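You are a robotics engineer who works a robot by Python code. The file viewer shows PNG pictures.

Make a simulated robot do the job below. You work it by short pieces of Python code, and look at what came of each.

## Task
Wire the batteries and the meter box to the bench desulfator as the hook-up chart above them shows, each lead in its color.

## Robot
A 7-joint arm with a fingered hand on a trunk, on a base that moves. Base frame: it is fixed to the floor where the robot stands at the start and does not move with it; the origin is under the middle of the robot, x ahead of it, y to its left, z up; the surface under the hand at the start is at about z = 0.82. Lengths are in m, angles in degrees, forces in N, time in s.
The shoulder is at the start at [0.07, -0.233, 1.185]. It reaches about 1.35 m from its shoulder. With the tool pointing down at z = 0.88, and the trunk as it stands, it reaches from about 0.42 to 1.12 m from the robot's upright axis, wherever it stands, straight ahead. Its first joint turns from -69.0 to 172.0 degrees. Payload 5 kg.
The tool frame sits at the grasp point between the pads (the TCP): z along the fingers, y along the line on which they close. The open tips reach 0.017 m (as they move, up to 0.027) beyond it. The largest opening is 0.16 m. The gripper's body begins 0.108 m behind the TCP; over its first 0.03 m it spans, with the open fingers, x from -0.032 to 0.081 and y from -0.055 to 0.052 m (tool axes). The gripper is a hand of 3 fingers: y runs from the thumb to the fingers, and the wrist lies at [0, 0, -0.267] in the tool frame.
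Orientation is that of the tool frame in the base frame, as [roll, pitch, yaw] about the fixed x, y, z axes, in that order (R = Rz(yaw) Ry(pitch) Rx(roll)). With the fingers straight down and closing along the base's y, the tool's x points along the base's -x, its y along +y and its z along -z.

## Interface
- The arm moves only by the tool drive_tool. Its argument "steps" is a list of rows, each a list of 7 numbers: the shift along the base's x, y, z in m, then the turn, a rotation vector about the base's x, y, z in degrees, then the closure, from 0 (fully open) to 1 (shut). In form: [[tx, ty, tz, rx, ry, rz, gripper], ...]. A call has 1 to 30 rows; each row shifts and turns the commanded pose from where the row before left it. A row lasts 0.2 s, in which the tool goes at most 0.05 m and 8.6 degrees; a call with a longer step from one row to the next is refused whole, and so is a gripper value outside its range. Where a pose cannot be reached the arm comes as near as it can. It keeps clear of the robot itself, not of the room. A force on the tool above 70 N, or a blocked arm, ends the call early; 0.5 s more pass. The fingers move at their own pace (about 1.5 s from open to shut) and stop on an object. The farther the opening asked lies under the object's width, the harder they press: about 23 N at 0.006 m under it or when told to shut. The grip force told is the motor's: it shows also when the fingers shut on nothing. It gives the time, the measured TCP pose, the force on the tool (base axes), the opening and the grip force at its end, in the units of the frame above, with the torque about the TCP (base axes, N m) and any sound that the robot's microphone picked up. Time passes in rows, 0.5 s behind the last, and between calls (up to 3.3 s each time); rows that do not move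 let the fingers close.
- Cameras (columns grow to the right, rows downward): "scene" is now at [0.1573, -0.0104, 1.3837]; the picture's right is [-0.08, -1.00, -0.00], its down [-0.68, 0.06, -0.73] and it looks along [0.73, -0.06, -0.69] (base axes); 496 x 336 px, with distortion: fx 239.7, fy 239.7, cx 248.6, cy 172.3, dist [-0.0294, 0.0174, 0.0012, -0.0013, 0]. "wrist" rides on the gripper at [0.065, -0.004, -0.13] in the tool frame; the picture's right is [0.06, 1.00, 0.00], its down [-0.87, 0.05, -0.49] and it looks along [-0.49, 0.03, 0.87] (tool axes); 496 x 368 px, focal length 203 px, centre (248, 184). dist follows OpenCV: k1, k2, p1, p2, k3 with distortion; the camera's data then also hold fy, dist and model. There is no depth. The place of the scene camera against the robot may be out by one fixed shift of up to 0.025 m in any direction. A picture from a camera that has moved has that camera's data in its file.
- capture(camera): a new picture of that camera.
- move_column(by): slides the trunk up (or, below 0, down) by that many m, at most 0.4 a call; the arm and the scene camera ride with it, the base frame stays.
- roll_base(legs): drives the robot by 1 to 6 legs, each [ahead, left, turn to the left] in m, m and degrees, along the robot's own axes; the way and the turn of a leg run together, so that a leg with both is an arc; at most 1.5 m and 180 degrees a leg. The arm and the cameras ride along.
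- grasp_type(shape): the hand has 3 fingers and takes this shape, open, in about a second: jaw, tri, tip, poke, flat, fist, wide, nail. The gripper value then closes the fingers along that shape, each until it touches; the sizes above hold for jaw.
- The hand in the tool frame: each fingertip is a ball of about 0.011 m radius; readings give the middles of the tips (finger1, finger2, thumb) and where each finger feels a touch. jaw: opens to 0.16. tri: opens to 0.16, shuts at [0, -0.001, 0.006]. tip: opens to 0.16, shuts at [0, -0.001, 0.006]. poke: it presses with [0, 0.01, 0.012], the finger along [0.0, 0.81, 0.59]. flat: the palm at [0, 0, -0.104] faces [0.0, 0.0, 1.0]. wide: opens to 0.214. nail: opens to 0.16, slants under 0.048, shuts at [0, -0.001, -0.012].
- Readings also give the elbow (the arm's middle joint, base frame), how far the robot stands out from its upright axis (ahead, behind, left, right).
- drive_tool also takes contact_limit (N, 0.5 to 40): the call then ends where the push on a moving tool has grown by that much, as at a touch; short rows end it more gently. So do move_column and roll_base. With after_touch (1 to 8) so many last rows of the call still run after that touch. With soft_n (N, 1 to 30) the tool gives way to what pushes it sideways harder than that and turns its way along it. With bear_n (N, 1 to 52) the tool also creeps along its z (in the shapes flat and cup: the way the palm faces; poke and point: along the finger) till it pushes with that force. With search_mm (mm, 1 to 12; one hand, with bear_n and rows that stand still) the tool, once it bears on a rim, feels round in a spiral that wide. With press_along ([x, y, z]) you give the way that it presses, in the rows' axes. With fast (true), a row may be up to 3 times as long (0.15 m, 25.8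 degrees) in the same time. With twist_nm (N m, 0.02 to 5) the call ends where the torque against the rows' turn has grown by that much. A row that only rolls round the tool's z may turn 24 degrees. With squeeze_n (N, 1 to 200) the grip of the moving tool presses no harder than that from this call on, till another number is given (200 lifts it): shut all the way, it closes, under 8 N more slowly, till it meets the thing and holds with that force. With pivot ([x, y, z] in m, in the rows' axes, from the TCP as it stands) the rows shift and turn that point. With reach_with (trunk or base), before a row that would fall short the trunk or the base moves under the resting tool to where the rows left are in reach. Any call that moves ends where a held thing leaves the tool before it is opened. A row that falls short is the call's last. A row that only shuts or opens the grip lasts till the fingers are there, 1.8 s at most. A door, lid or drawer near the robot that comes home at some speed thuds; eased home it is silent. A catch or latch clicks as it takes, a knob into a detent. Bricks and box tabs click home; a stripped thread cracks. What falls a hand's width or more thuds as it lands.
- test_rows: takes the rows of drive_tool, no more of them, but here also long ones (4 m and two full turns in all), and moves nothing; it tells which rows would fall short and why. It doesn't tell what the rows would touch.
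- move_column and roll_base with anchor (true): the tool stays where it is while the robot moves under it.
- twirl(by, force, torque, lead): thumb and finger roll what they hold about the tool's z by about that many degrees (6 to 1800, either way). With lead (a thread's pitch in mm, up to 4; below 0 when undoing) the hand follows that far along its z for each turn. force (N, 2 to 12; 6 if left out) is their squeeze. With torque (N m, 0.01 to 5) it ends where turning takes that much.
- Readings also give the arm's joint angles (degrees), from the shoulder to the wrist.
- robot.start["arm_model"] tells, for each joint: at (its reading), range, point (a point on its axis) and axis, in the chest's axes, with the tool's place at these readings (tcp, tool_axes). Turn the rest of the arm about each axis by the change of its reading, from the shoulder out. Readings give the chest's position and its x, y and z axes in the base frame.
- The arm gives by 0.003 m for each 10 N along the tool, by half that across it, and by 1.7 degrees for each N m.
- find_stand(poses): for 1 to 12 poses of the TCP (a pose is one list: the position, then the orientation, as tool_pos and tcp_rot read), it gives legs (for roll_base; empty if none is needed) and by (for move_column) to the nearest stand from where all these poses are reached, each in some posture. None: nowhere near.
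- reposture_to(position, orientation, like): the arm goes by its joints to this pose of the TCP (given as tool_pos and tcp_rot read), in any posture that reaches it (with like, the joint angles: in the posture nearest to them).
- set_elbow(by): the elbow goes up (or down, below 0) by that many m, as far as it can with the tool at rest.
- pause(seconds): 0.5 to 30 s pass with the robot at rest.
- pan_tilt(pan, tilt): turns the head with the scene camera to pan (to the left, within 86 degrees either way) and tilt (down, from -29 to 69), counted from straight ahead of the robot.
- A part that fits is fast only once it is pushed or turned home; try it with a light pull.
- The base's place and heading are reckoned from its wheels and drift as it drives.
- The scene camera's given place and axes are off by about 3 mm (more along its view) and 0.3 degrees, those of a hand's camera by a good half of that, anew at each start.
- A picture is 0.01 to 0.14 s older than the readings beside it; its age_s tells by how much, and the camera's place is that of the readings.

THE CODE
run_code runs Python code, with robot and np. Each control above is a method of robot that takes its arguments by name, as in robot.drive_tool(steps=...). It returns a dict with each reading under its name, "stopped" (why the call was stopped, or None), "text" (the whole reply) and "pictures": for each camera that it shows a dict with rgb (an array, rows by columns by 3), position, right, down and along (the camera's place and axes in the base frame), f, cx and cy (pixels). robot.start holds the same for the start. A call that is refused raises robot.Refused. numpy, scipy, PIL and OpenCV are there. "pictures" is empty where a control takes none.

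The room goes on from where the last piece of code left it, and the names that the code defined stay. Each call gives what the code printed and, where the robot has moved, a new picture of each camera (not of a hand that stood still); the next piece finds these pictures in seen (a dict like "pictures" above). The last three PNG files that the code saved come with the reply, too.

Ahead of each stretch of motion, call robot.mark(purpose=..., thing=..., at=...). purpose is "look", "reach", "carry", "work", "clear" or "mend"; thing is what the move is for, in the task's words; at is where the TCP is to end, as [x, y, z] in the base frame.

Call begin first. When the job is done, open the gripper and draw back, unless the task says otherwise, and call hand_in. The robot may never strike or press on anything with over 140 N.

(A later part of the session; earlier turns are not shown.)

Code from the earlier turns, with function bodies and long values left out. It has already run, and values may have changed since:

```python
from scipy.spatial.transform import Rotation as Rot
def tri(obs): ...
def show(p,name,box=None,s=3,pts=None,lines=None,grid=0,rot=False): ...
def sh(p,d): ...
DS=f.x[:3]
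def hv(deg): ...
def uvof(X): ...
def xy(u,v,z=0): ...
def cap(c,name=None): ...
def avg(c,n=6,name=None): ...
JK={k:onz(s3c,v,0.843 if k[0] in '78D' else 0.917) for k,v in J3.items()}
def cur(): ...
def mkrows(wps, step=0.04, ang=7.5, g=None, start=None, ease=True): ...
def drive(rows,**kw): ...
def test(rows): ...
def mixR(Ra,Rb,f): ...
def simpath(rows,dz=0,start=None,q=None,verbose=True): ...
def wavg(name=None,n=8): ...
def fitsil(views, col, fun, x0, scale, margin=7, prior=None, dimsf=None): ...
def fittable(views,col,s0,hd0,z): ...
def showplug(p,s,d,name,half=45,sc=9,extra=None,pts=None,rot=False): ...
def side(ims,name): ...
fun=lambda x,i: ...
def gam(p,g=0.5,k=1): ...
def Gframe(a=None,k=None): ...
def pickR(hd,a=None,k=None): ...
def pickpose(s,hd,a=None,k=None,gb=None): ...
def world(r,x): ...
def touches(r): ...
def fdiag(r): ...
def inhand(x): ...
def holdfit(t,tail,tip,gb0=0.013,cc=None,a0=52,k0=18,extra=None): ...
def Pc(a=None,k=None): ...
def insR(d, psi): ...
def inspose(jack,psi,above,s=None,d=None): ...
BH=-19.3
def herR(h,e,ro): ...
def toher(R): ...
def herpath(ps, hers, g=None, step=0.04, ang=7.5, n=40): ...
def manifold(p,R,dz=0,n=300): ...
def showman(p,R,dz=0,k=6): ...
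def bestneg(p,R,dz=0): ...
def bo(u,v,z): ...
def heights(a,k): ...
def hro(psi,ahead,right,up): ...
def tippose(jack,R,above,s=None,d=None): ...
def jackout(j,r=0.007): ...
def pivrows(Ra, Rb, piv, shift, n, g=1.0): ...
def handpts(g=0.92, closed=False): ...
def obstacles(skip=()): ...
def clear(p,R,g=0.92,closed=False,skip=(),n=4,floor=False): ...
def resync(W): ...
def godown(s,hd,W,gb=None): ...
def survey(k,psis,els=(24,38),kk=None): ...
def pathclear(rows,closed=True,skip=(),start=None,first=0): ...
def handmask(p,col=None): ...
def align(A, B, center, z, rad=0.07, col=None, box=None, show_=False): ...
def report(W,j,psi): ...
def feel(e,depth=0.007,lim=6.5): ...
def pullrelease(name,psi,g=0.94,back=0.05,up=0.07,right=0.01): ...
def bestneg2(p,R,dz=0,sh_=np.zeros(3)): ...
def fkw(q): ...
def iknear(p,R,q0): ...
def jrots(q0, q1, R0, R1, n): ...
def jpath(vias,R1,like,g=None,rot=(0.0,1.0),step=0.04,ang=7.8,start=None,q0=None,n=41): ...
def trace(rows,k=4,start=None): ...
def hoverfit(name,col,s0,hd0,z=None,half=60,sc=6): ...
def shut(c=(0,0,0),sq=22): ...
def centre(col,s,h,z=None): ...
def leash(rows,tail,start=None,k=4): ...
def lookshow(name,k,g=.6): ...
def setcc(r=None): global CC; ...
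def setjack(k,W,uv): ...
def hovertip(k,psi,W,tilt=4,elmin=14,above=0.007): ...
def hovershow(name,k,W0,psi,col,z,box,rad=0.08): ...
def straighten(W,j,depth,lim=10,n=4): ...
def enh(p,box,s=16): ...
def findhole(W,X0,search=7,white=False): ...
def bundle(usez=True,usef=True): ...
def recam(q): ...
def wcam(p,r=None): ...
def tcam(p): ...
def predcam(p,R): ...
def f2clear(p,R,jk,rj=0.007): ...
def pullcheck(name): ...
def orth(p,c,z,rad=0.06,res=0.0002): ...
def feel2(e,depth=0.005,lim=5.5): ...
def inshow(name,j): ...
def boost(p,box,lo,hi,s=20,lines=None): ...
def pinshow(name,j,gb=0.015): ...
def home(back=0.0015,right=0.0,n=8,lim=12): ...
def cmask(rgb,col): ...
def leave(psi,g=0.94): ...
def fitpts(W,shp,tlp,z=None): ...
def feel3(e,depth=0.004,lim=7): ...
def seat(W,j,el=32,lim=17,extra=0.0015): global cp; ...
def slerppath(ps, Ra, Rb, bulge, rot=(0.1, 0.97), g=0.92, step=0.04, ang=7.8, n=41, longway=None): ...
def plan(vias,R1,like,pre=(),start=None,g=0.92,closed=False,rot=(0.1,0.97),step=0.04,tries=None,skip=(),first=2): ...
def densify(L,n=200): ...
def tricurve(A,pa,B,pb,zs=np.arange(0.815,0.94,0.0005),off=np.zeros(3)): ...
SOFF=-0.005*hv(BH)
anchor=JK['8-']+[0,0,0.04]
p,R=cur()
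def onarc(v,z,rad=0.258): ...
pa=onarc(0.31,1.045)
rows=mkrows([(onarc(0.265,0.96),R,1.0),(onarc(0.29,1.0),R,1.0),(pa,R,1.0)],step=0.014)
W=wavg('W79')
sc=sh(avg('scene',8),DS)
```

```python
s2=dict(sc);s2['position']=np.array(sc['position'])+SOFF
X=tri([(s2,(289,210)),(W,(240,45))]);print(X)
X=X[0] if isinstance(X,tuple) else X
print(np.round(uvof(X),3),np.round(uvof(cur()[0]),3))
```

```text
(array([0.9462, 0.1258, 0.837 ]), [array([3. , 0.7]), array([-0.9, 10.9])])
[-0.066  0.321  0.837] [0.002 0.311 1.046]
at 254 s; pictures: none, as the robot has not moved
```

```python
p,R=cur()
pa=onarc(0.255,0.865,0.25)
wps=[(onarc(0.24,1.05,0.252),R,1.0),(onarc(0.165,1.042,0.254),R,1.0),(onarc(0.16,1.022,0.254),R,1.0),(onarc(0.2,0.96,0.252),R,1.0),(pa,R,1.0)]
print([np.round(uvof(w[0]),3) for w in wps])
rows=mkrows(wps,step=0.016);print(len(rows),pathclear(rows));test(rows)
robot.mark(purpose="mend", thing="freed end of the black lead, laid on the clear bench", at=list(map(float,pa)))
r=drive(rows)
W=wavg('W80');show(gam(W,.7),'a.png',None,2.4)
sc=sh(avg('scene',8),DS);show(gam(sc,.7),'b.png',(215,180,365,295),8,grid=10)
```

```text
[array([0.005, 0.24 , 1.05 ]), array([0.012, 0.165, 1.042]), array([-0.001,  0.16 ,  1.022]), array([-0.04,  0.2 ,  0.96]), array([-0.053,  0.255,  0.865])]
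25 (24, ('boxes', (0.0512, 'f2d')))
25 every row is in reach
fingertips at the last pose, as now bent (base frame): [[0.875, 0.147, 0.876], [0.889, 0.174, 0.879], [0.894, 0.155, 0.88]]
pos [0.8868, 0.1575, 0.8654] rot [-179.8, 4.9, -114.2] F [-0.1, 0.0, 0.2] M [-0.02, -0.01, 0.0] open 0.0001 gf 10.2 q [89.0, 49.3, -123.3, 108.9, -52.6, -10.9, -10.1] STOP: None
    fingertips: [[0.0154, 0.0059, -0.0116], [-0.0144, 0.0018, -0.0143], [0.0007, -0.0075, -0.0141]]
    joints allow a turn about the tool's z of: [190.0, -160.0]
noise 0.6905558127634073
at 261 s; pictures: scene, wrist, a.png, b.png
```

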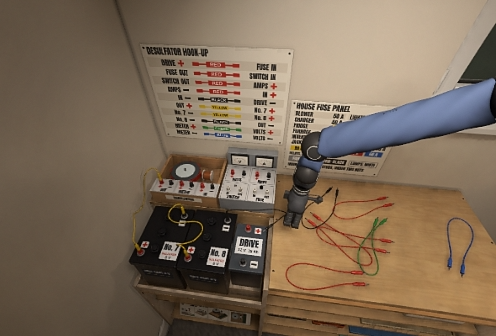

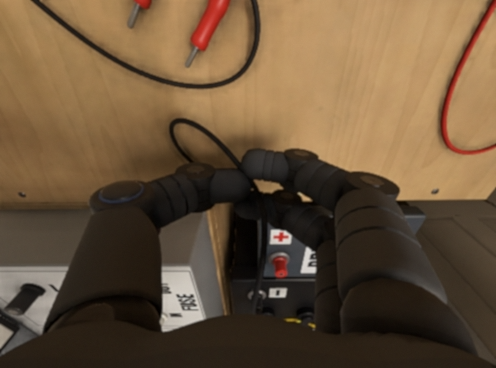

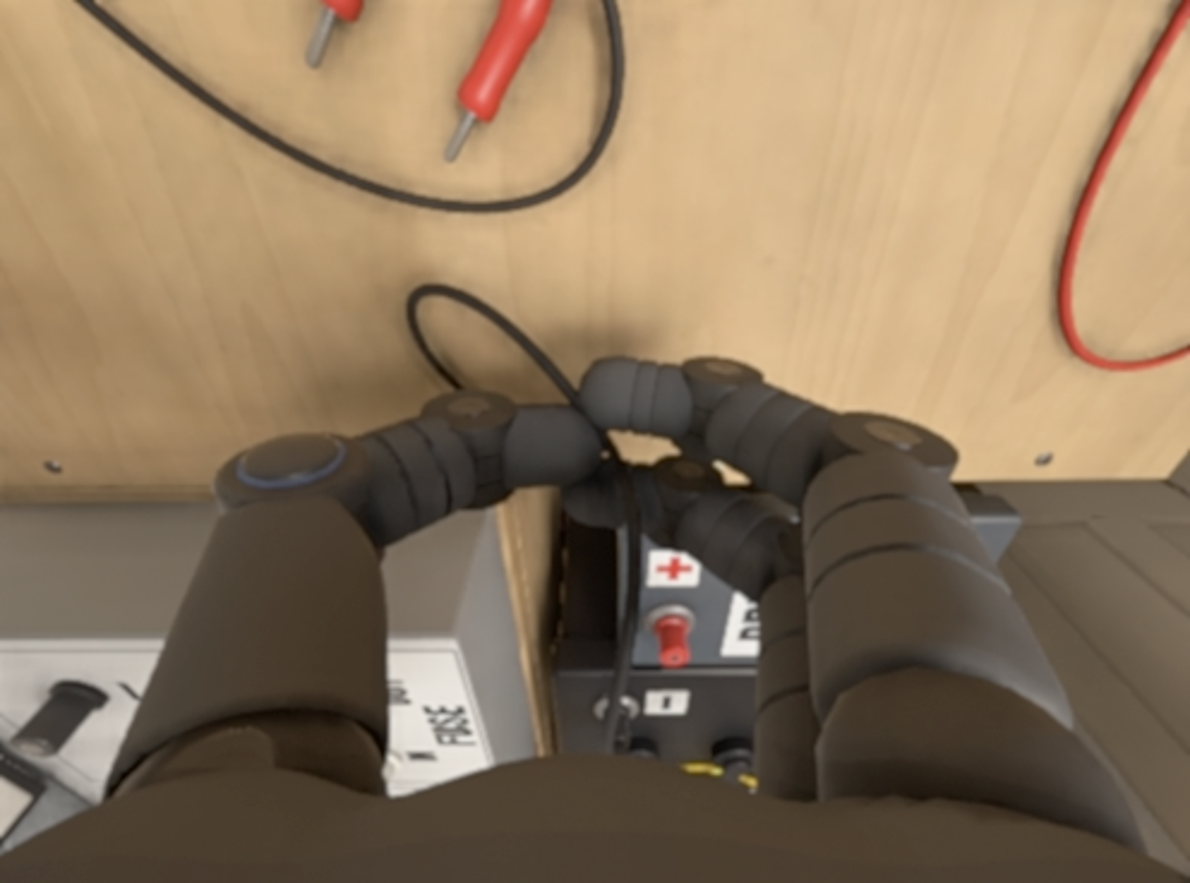

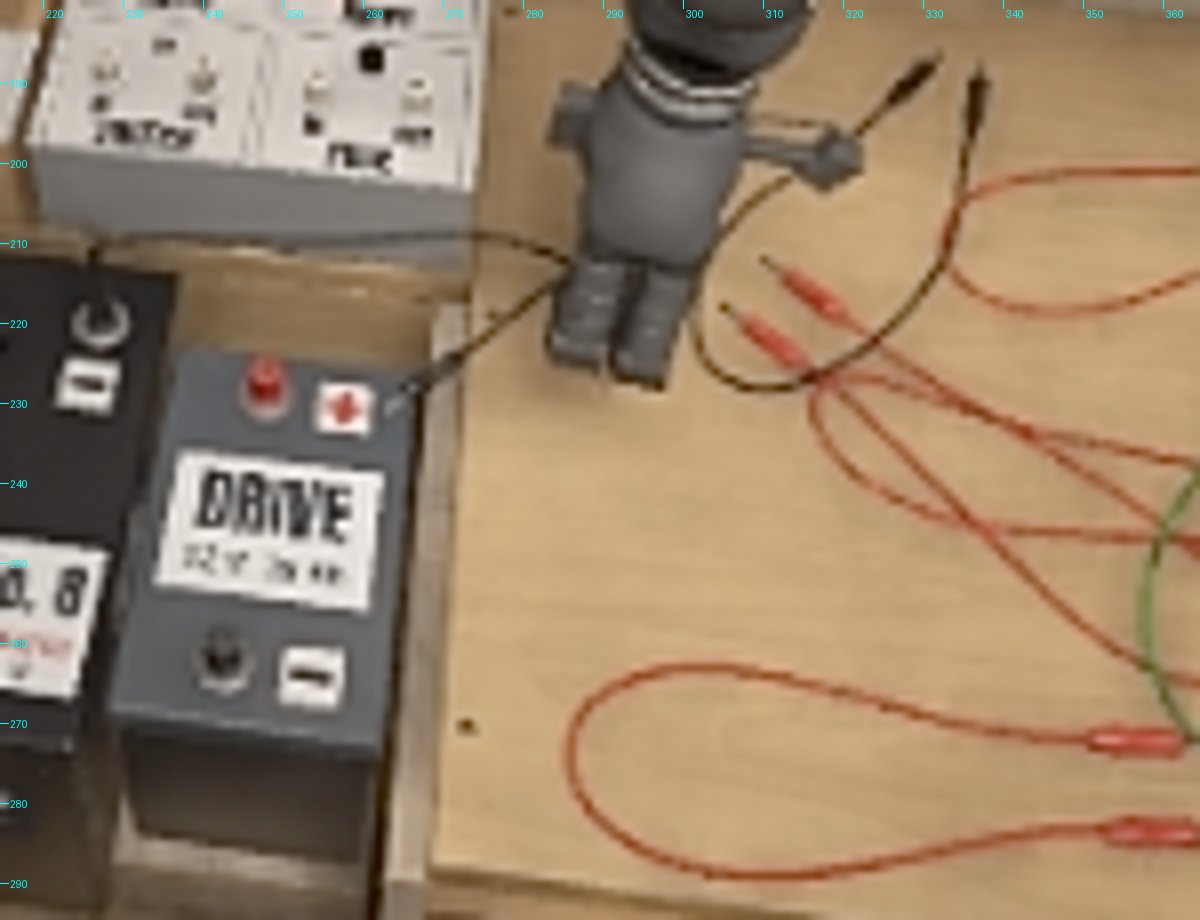

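```python
p,R=cur();R2=Rot.from_rotvec([0,0,np.radians(-25)]).as_matrix()@R
wps=[(onarc(0.24,0.96,0.25),R,1.0),(onarc(0.2,1.035,0.253),mixR(R,R2,.5),1.0),(onarc(0.165,1.045,0.254),R2,1.0)]
rows=mkrows(wps,step=0.018);print(len(rows));test(rows)
robot.mark(purpose="mend", thing="freed end of the black lead, laid on the clear bench", at=list(map(float,xy(0.0,0.16,0.865))))
r=drive(rows)
W=wavg('W81',16);sc=sh(avg('scene',16),DS);show(gam(W,.7),'a.png',None,2,grid=20)
show(gam(sc,.7),'b.png',(215,180,365,295),8,grid=10)
```

```text
14
14 every row is in reach
fingertips at the last pose, as now bent (base frame): [[0.809, 0.25, 1.056], [0.834, 0.266, 1.06], [0.829, 0.249, 1.059]]
pos [0.8271, 0.2543, 1.0454] rot [-179.5, 5.2, -139.1] F [0.2, 0.2, 0.4] M [0.01, 0.01, 0.01] open 0.0001 gf 10.2 q [100.5, 46.2, -115.6, 128.3, -67.7, -9.0, 38.3] STOP: None
    fingertips: [[0.0154, 0.0059, -0.0116], [-0.0144, 0.0018, -0.0143], [0.0007, -0.0075, -0.0141]]
    joints allow a turn about the tool's z of: [130.0, -210.0]
noise 0.7287046768854639
at 264 s; pictures: scene, wrist, a.png, b.png
```

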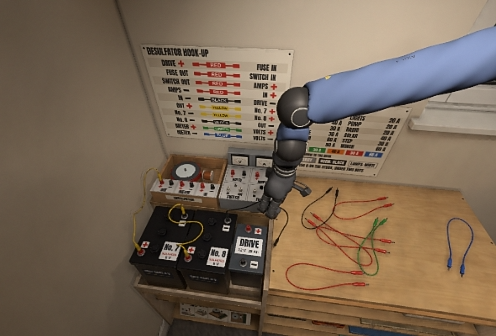

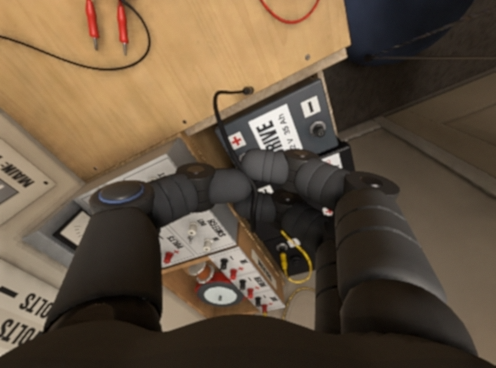

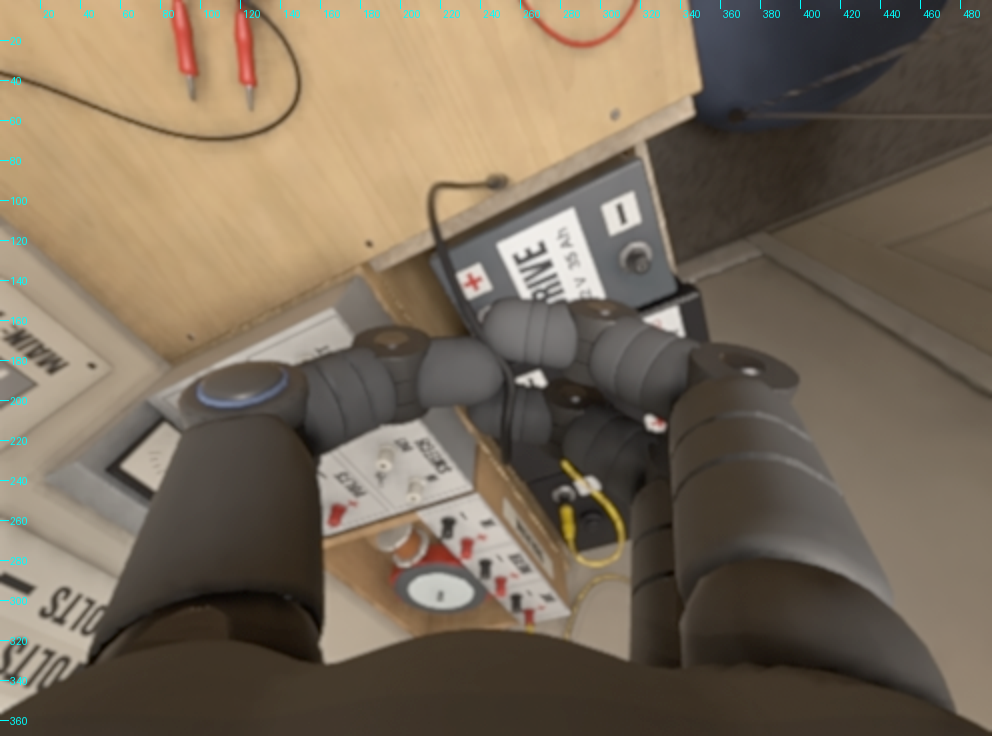

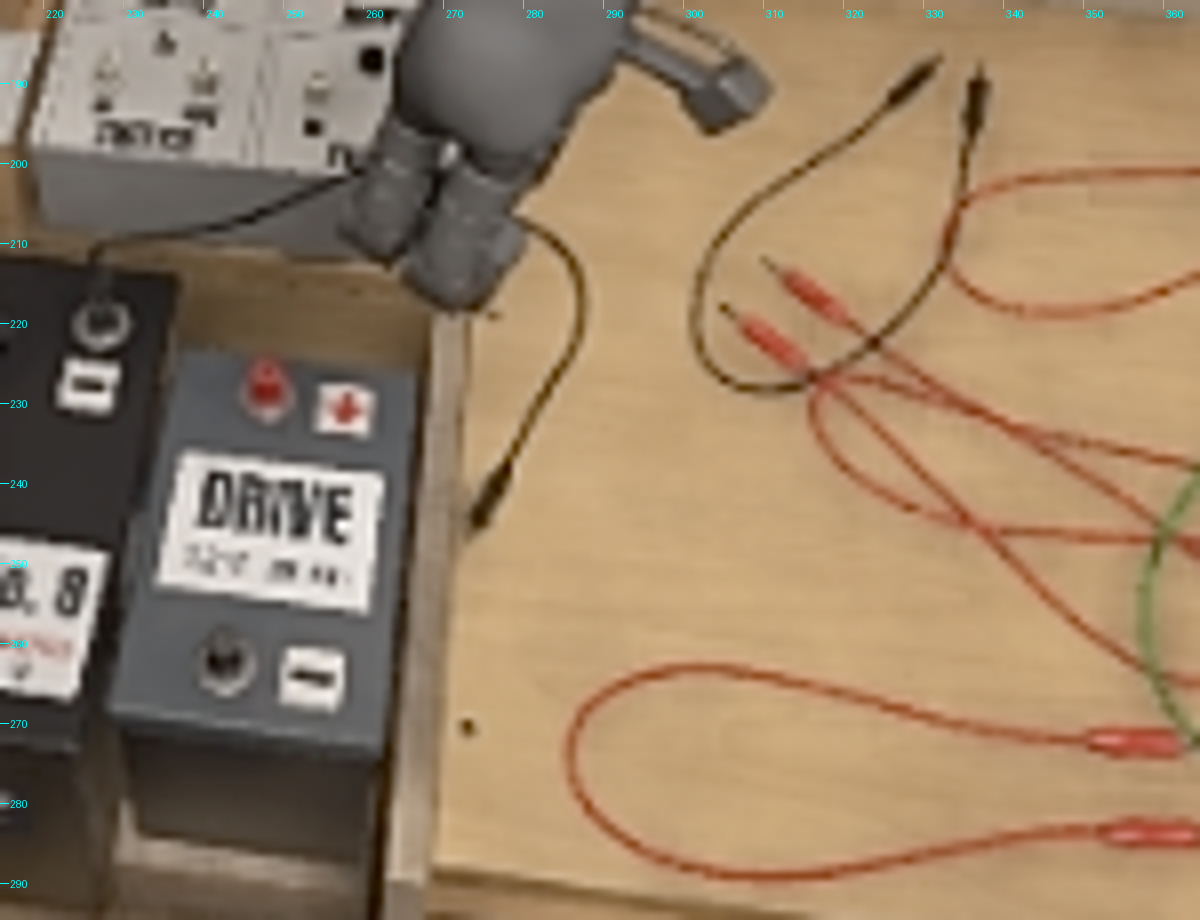

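```python
s2=dict(sc);s2['position']=np.array(sc['position'])+SOFF
X=tri([(s2,(273,247)),(W,(251,91))]);print(np.round(uvof(X[0]),3),X[1],np.round(uvof(cur()[0]),3))
a=tricurve(s2,[(280,207.5),(285,211),(287.3,218),(285.5,225),(282,231),(278,237.5),(274.5,244)],W,[(238,162),(226,140),(218,118),(215,101),(219,93),(230,92.5),(243,91.5),(252,91)],zs=np.arange(0.815,1.08,0.001))
```

```text
[0.003 0.155 0.818] [array([0.1, 0.1]), array([0. , 0.4])] [0.016 0.167 1.045]
(280, 207.5) [-0.002  0.162  1.056] miss 0.1 px
(285, 211) [-0.02   0.167  1.034] miss 0.3 px
(287.3, 218) [-0.032  0.172  0.991] miss 0.2 px
(285.5, 225) [-0.03   0.173  0.947] miss 0.2 px
(282, 231) [-0.024  0.19   0.88 ] miss 0.1 px
(278, 237.5) [-0.012  0.183  0.844] miss 1.1 px
(274.5, 244) [-0.002  0.17   0.815] miss 1.0 px
at 264 s; pictures: none, as the robot has not moved
```

```python
p,R=cur();ex=hv(-90+BH);ax=np.cross(ex,[0,0,1])
def pitch(R,a):return Rot.from_rotvec(ax*np.radians(a)).as_matrix()@R
Rflat=R.copy()
wps=[(onarc(0.175,1.058,0.254),pitch(R,22),1.0),(onarc(0.185,1.04,0.254),pitch(R,42),1.0)]
rows=mkrows(wps,step=0.012,ang=5);print(len(rows),simpath(rows,verbose=False),pathclear(rows));test(rows)
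r=drive(rows)
W=wavg('W82',16);sc=sh(avg('scene',16),DS);show(gam(W,.7),'a.png',None,2,grid=20)
show(gam(sc,.7),'b.png',(215,180,365,295),8,grid=10)
```

```text
10 (array([ 109.5673,    7.7231, -140.1944,  110.9209,  -76.4566,   15.1524,   47.66  ]), (np.float64(3.380159673048574e-16), np.float64(6.805562131603864))) (9, ('boxes', (0.1674, 'f2n')))
10 every row is in reach
fingertips at the last pose, as now bent (base frame): [[0.826, 0.241, 1.055], [0.85, 0.254, 1.042], [0.845, 0.241, 1.053]]
pos [0.8395, 0.2372, 1.0398] rot [-156.7, -30.5, -145.1] F [-0.3, -0.5, -0.8] M [0.03, -0.02, -0.01] open 0.0001 gf 10.2 q [109.9, 7.9, -140.0, 111.9, -76.4, 15.0, 49.1] STOP: None
    fingertips: [[0.0154, 0.0059, -0.0116], [-0.0144, 0.0018, -0.0143], [0.0007, -0.0075, -0.0141]]
    joints allow a turn about the tool's z of: [120.0, -220.0]
noise 0.7283452356722018
at 268 s; pictures: scene, wrist, a.png, b.png
```

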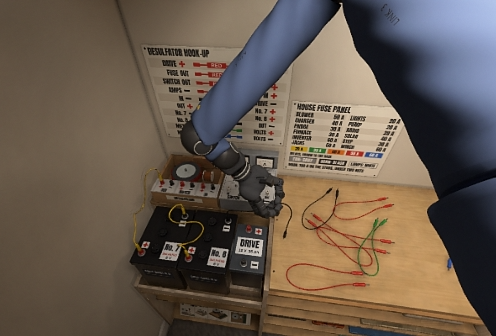

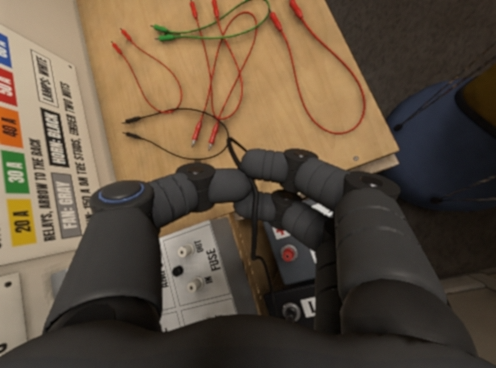

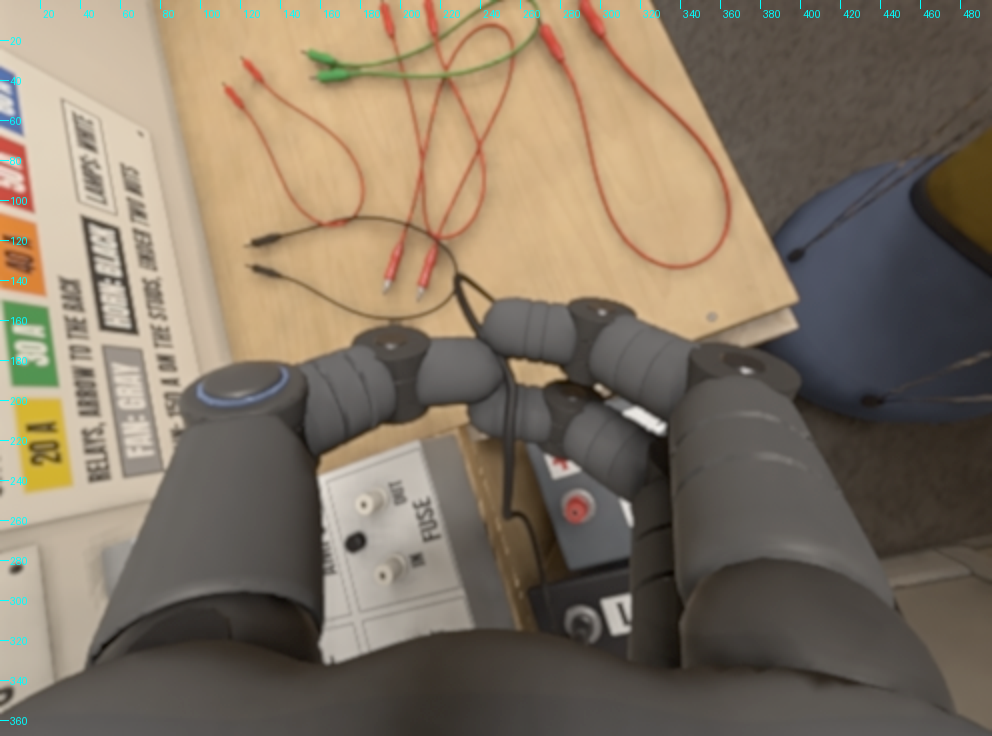

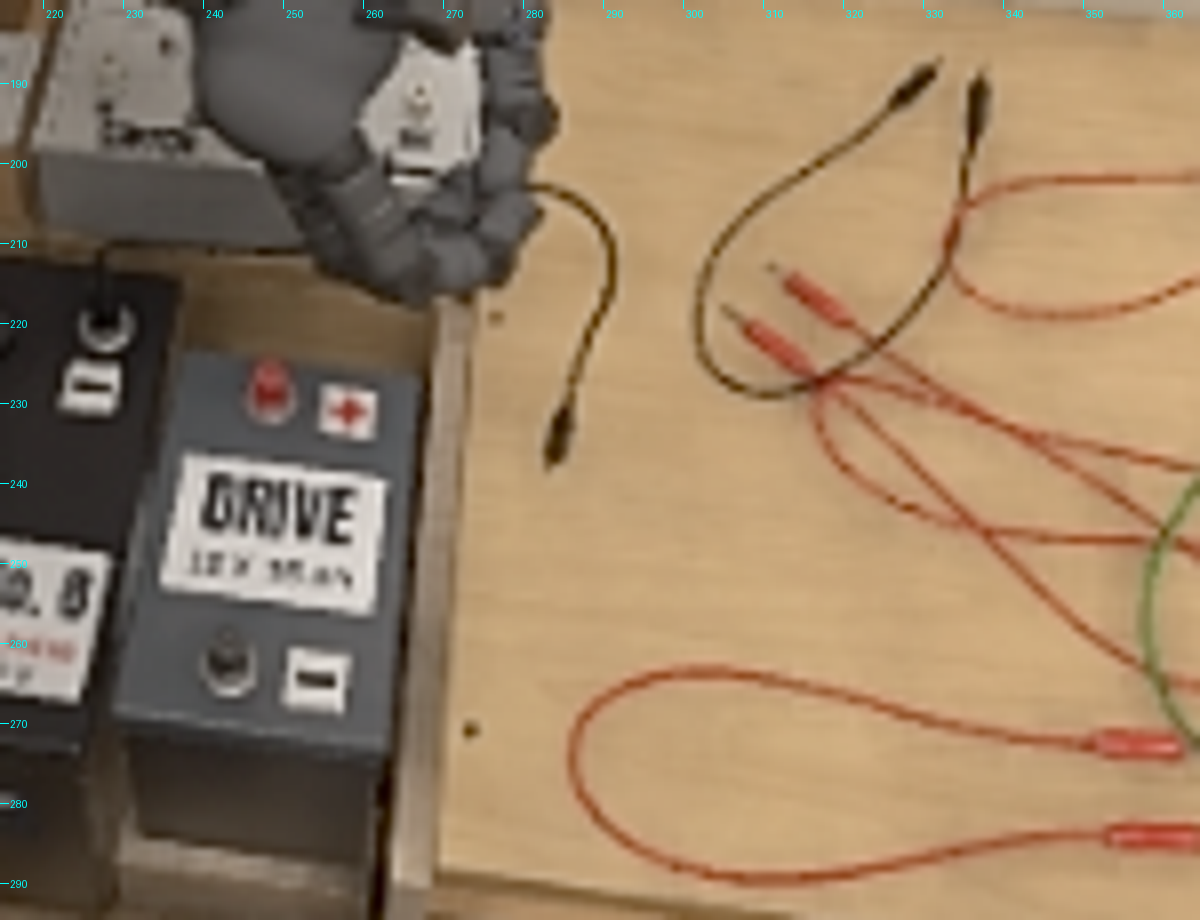

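```python
R0=Rflat
wps=[(xy(-0.018,0.185,1.028),pitch(R0,40),1.0),(xy(-0.018,0.183,1.012),pitch(R0,32),1.0),(xy(0.04,0.178,0.998),pitch(R0,5),1.0),(xy(0.08,0.175,0.968),pitch(R0,-8),1.0),(xy(0.10,0.172,0.93),pitch(R0,-10),1.0)]
print([round(np.linalg.norm(w[0]-anchor),3) for w in wps])
rows=mkrows(wps,step=0.012,ang=5);print(len(rows),simpath(rows,verbose=False),pathclear(rows));test(rows)
r=drive(rows)
W=wavg('W83',8);sc=sh(avg('scene',8),DS);show(gam(W,.7),'a.png',None,2,grid=20)
show(gam(sc,.7),'b.png',(215,180,365,295),8,grid=10)
```

```text
[np.float64(0.264), np.float64(0.256), np.float64(0.204), np.float64(0.159), np.float64(0.129)]
19 (array([  84.3854,   43.8774, -112.0056,  118.776 ,  -53.8902,  -18.8172,   27.7288]), (np.float64(5.632569121153714e-16), np.float64(6.82009585036991))) (18, ('D+', (0.0865, 'thn')))
19 every row is in reach
fingertips at the last pose, as now bent (base frame): [[0.842, 0.324, 0.938], [0.867, 0.339, 0.947], [0.862, 0.323, 0.943]]
pos [0.8593, 0.331, 0.9289] rot [175.6, 13.8, -139.5] F [0.0, 0.2, 0.6] M [-0.03, 0.0, 0.0] open 0.0001 gf 10.2 q [93.1, 40.1, -124.0, 119.8, -46.1, -17.2, 30.8] STOP: None
    fingertips: [[0.0154, 0.0059, -0.0116], [-0.0144, 0.0018, -0.0143], [0.0007, -0.0075, -0.0141]]
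    joints allow a turn about the tool's z of: [140.0, -200.0]
noise 0.7615174734408955
at 273 s; pictures: scene, wrist, a.png, b.png
```

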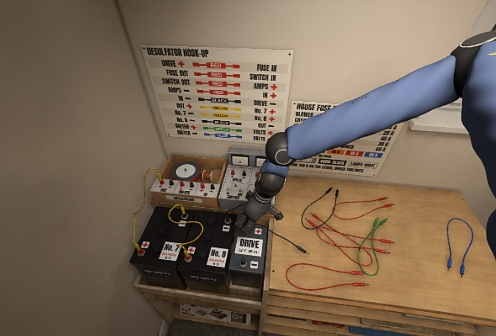

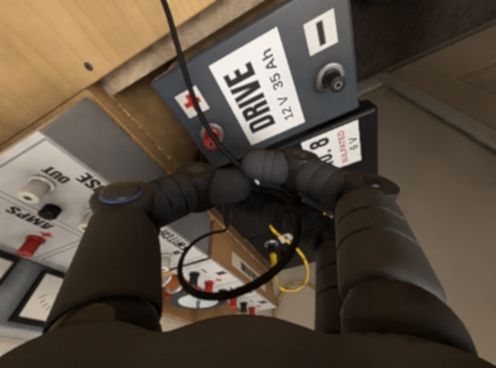

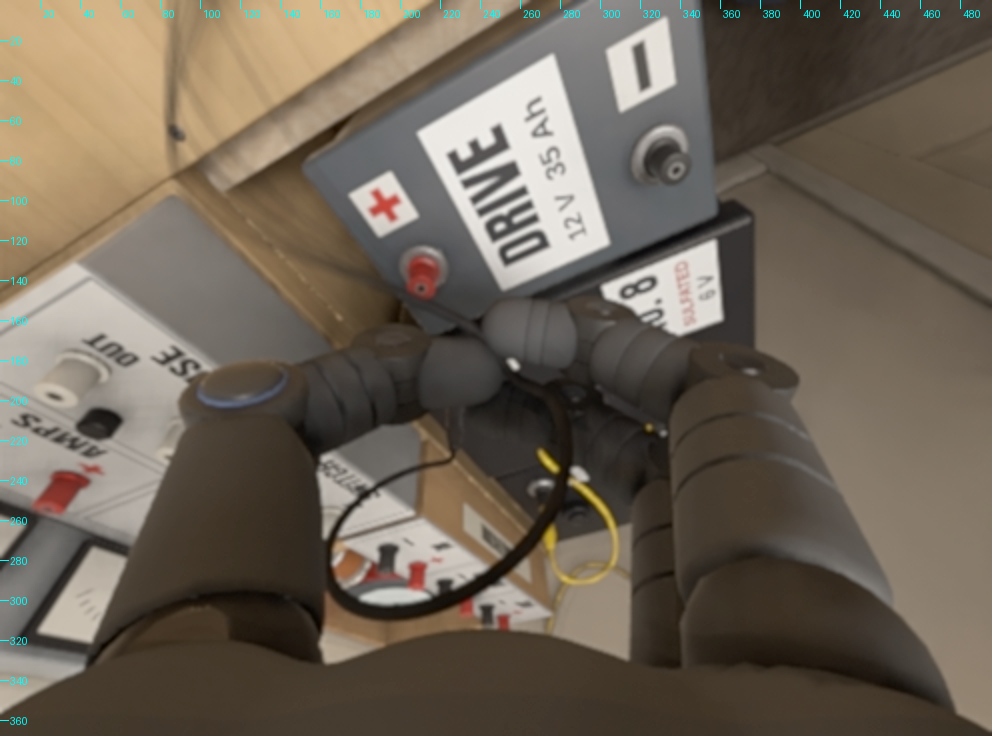

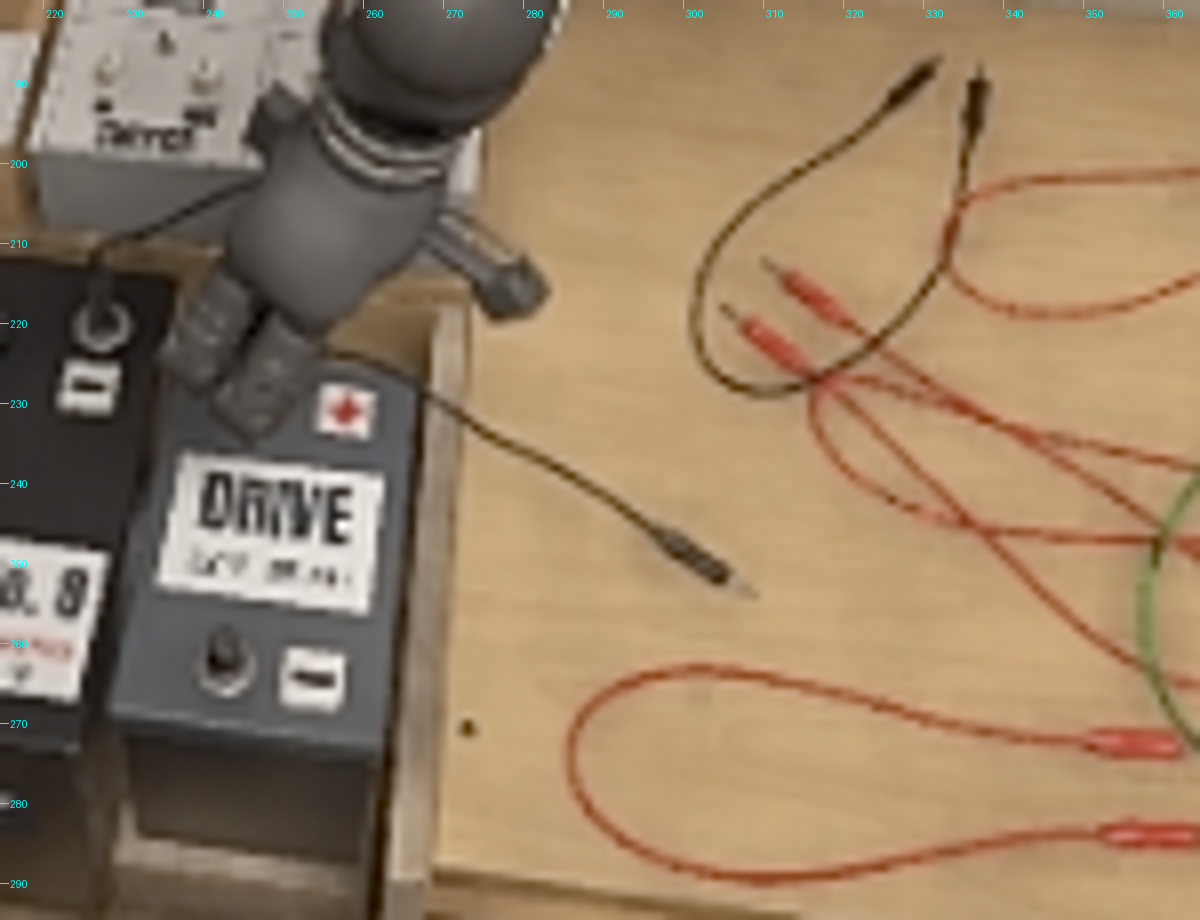

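```python
W=wavg('W84',3);sc=sh(avg('scene',3),DS);show(gam(W,.6),'a.png',None,2.4,grid=20)
show(gam(sc,.7),'b.png',(215,180,365,295),8,grid=10)
```

```text
noise 0.5376897976003701
at 273 s; pictures: a.png, b.png
```

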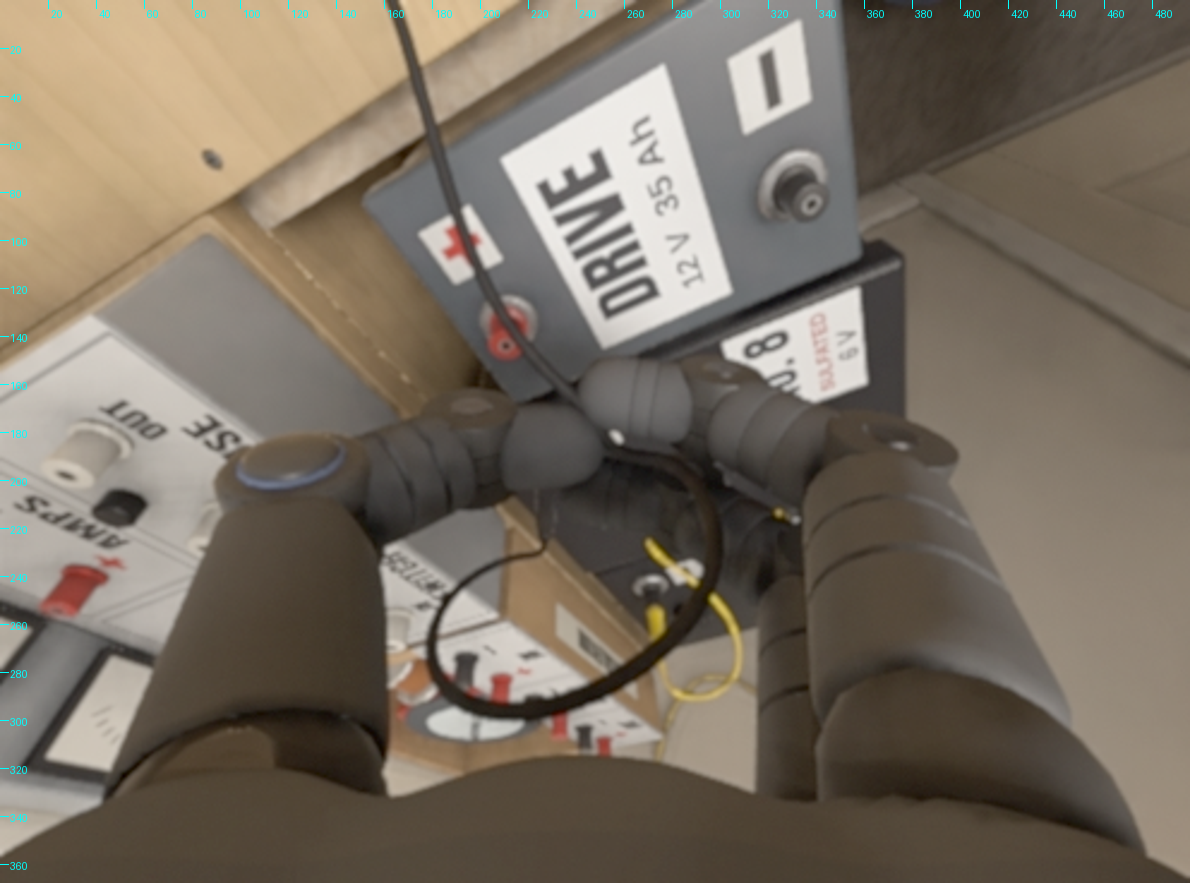

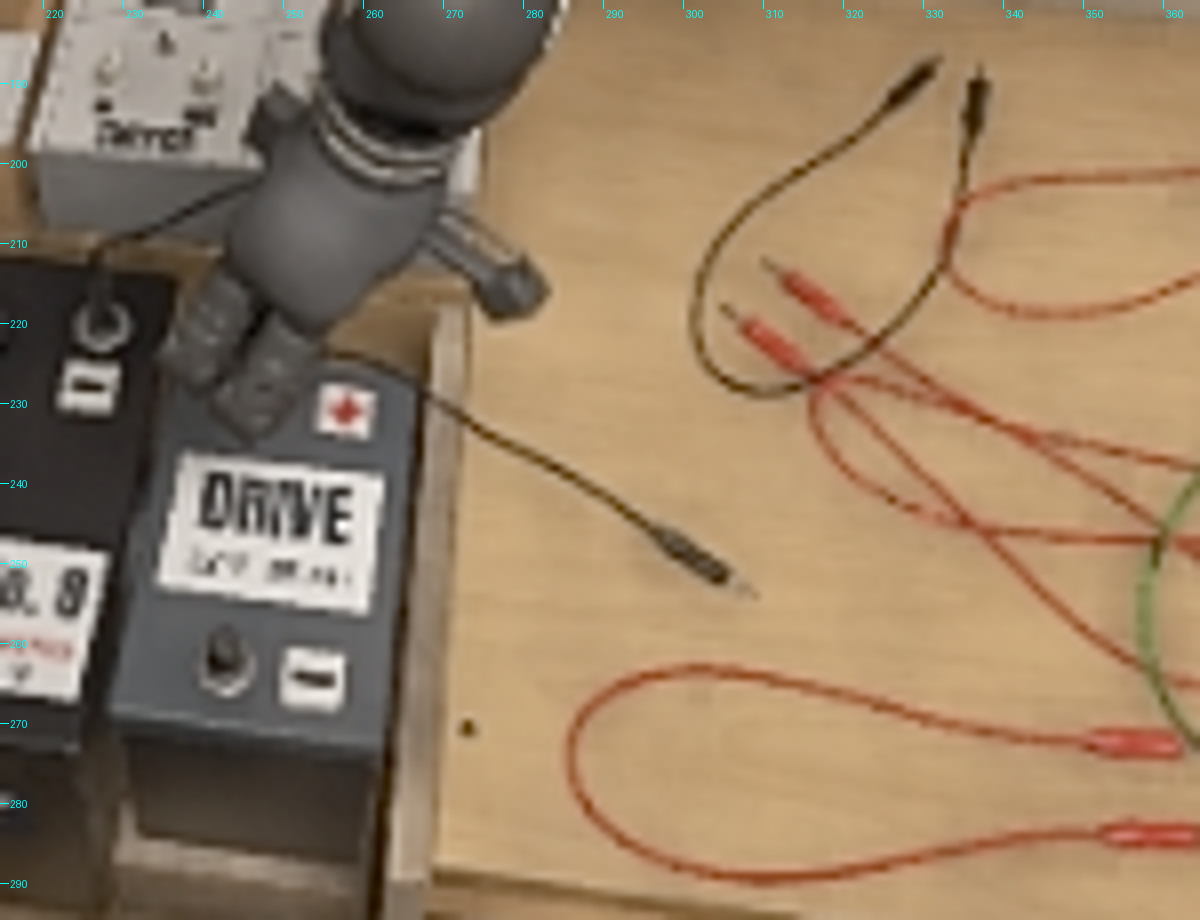

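```python
p,R=cur()
pa=xy(0.05,0.16,0.99)
robot.mark(purpose="clear", thing="cord of the black lead", at=list(map(float,pa)))
rows=mkrows([(xy(0.092,0.165,0.885),R,1.0)],step=0.015)+[[0,0,0,0,0,0,0.6]]+mkrows([(xy(0.085,0.165,0.93),R,0.6),(pa,R,0.75)],step=0.025,start=(xy(0.092,0.165,0.885),R),g=0.6)
print([round(x[6],2) for x in rows],pathclear(rows,closed=False));r=drive(rows,squeeze_n=22)
for i in range(12):cap('scene')
W=wavg('W85',6);sc=sh(avg('scene',8),DS);show(gam(W,.6),'a.png',None,2.4,grid=20)
show(gam(sc,.7),'b.png',(215,180,365,295),8,grid=10)
```

```text
[1.0, 1.0, 1.0, 1.0, 0.6, 0.9, 0.7, 0.63, 0.68, 0.73, 0.75] (4, ('D+', (0.043, 'thn')))
pos [0.8327, 0.2885, 0.9893] rot [175.7, 13.9, -139.5] F [-0.1, -0.6, -0.5] M [0.0, 0.01, 0.04] open 0.0408 gf 7.0 q [99.3, 46.6, -124.3, 127.0, -49.6, -15.2, 31.7] STOP: None
    fingertips: [[0.0155, 0.031, -0.0118], [-0.0148, 0.0307, -0.0128], [-0.0001, -0.0337, -0.0138]]
    joints allow a turn about the tool's z of: [140.0, -200.0]
noise 0.690069472702272
at 276 s; pictures: scene, wrist, a.png, b.png
```

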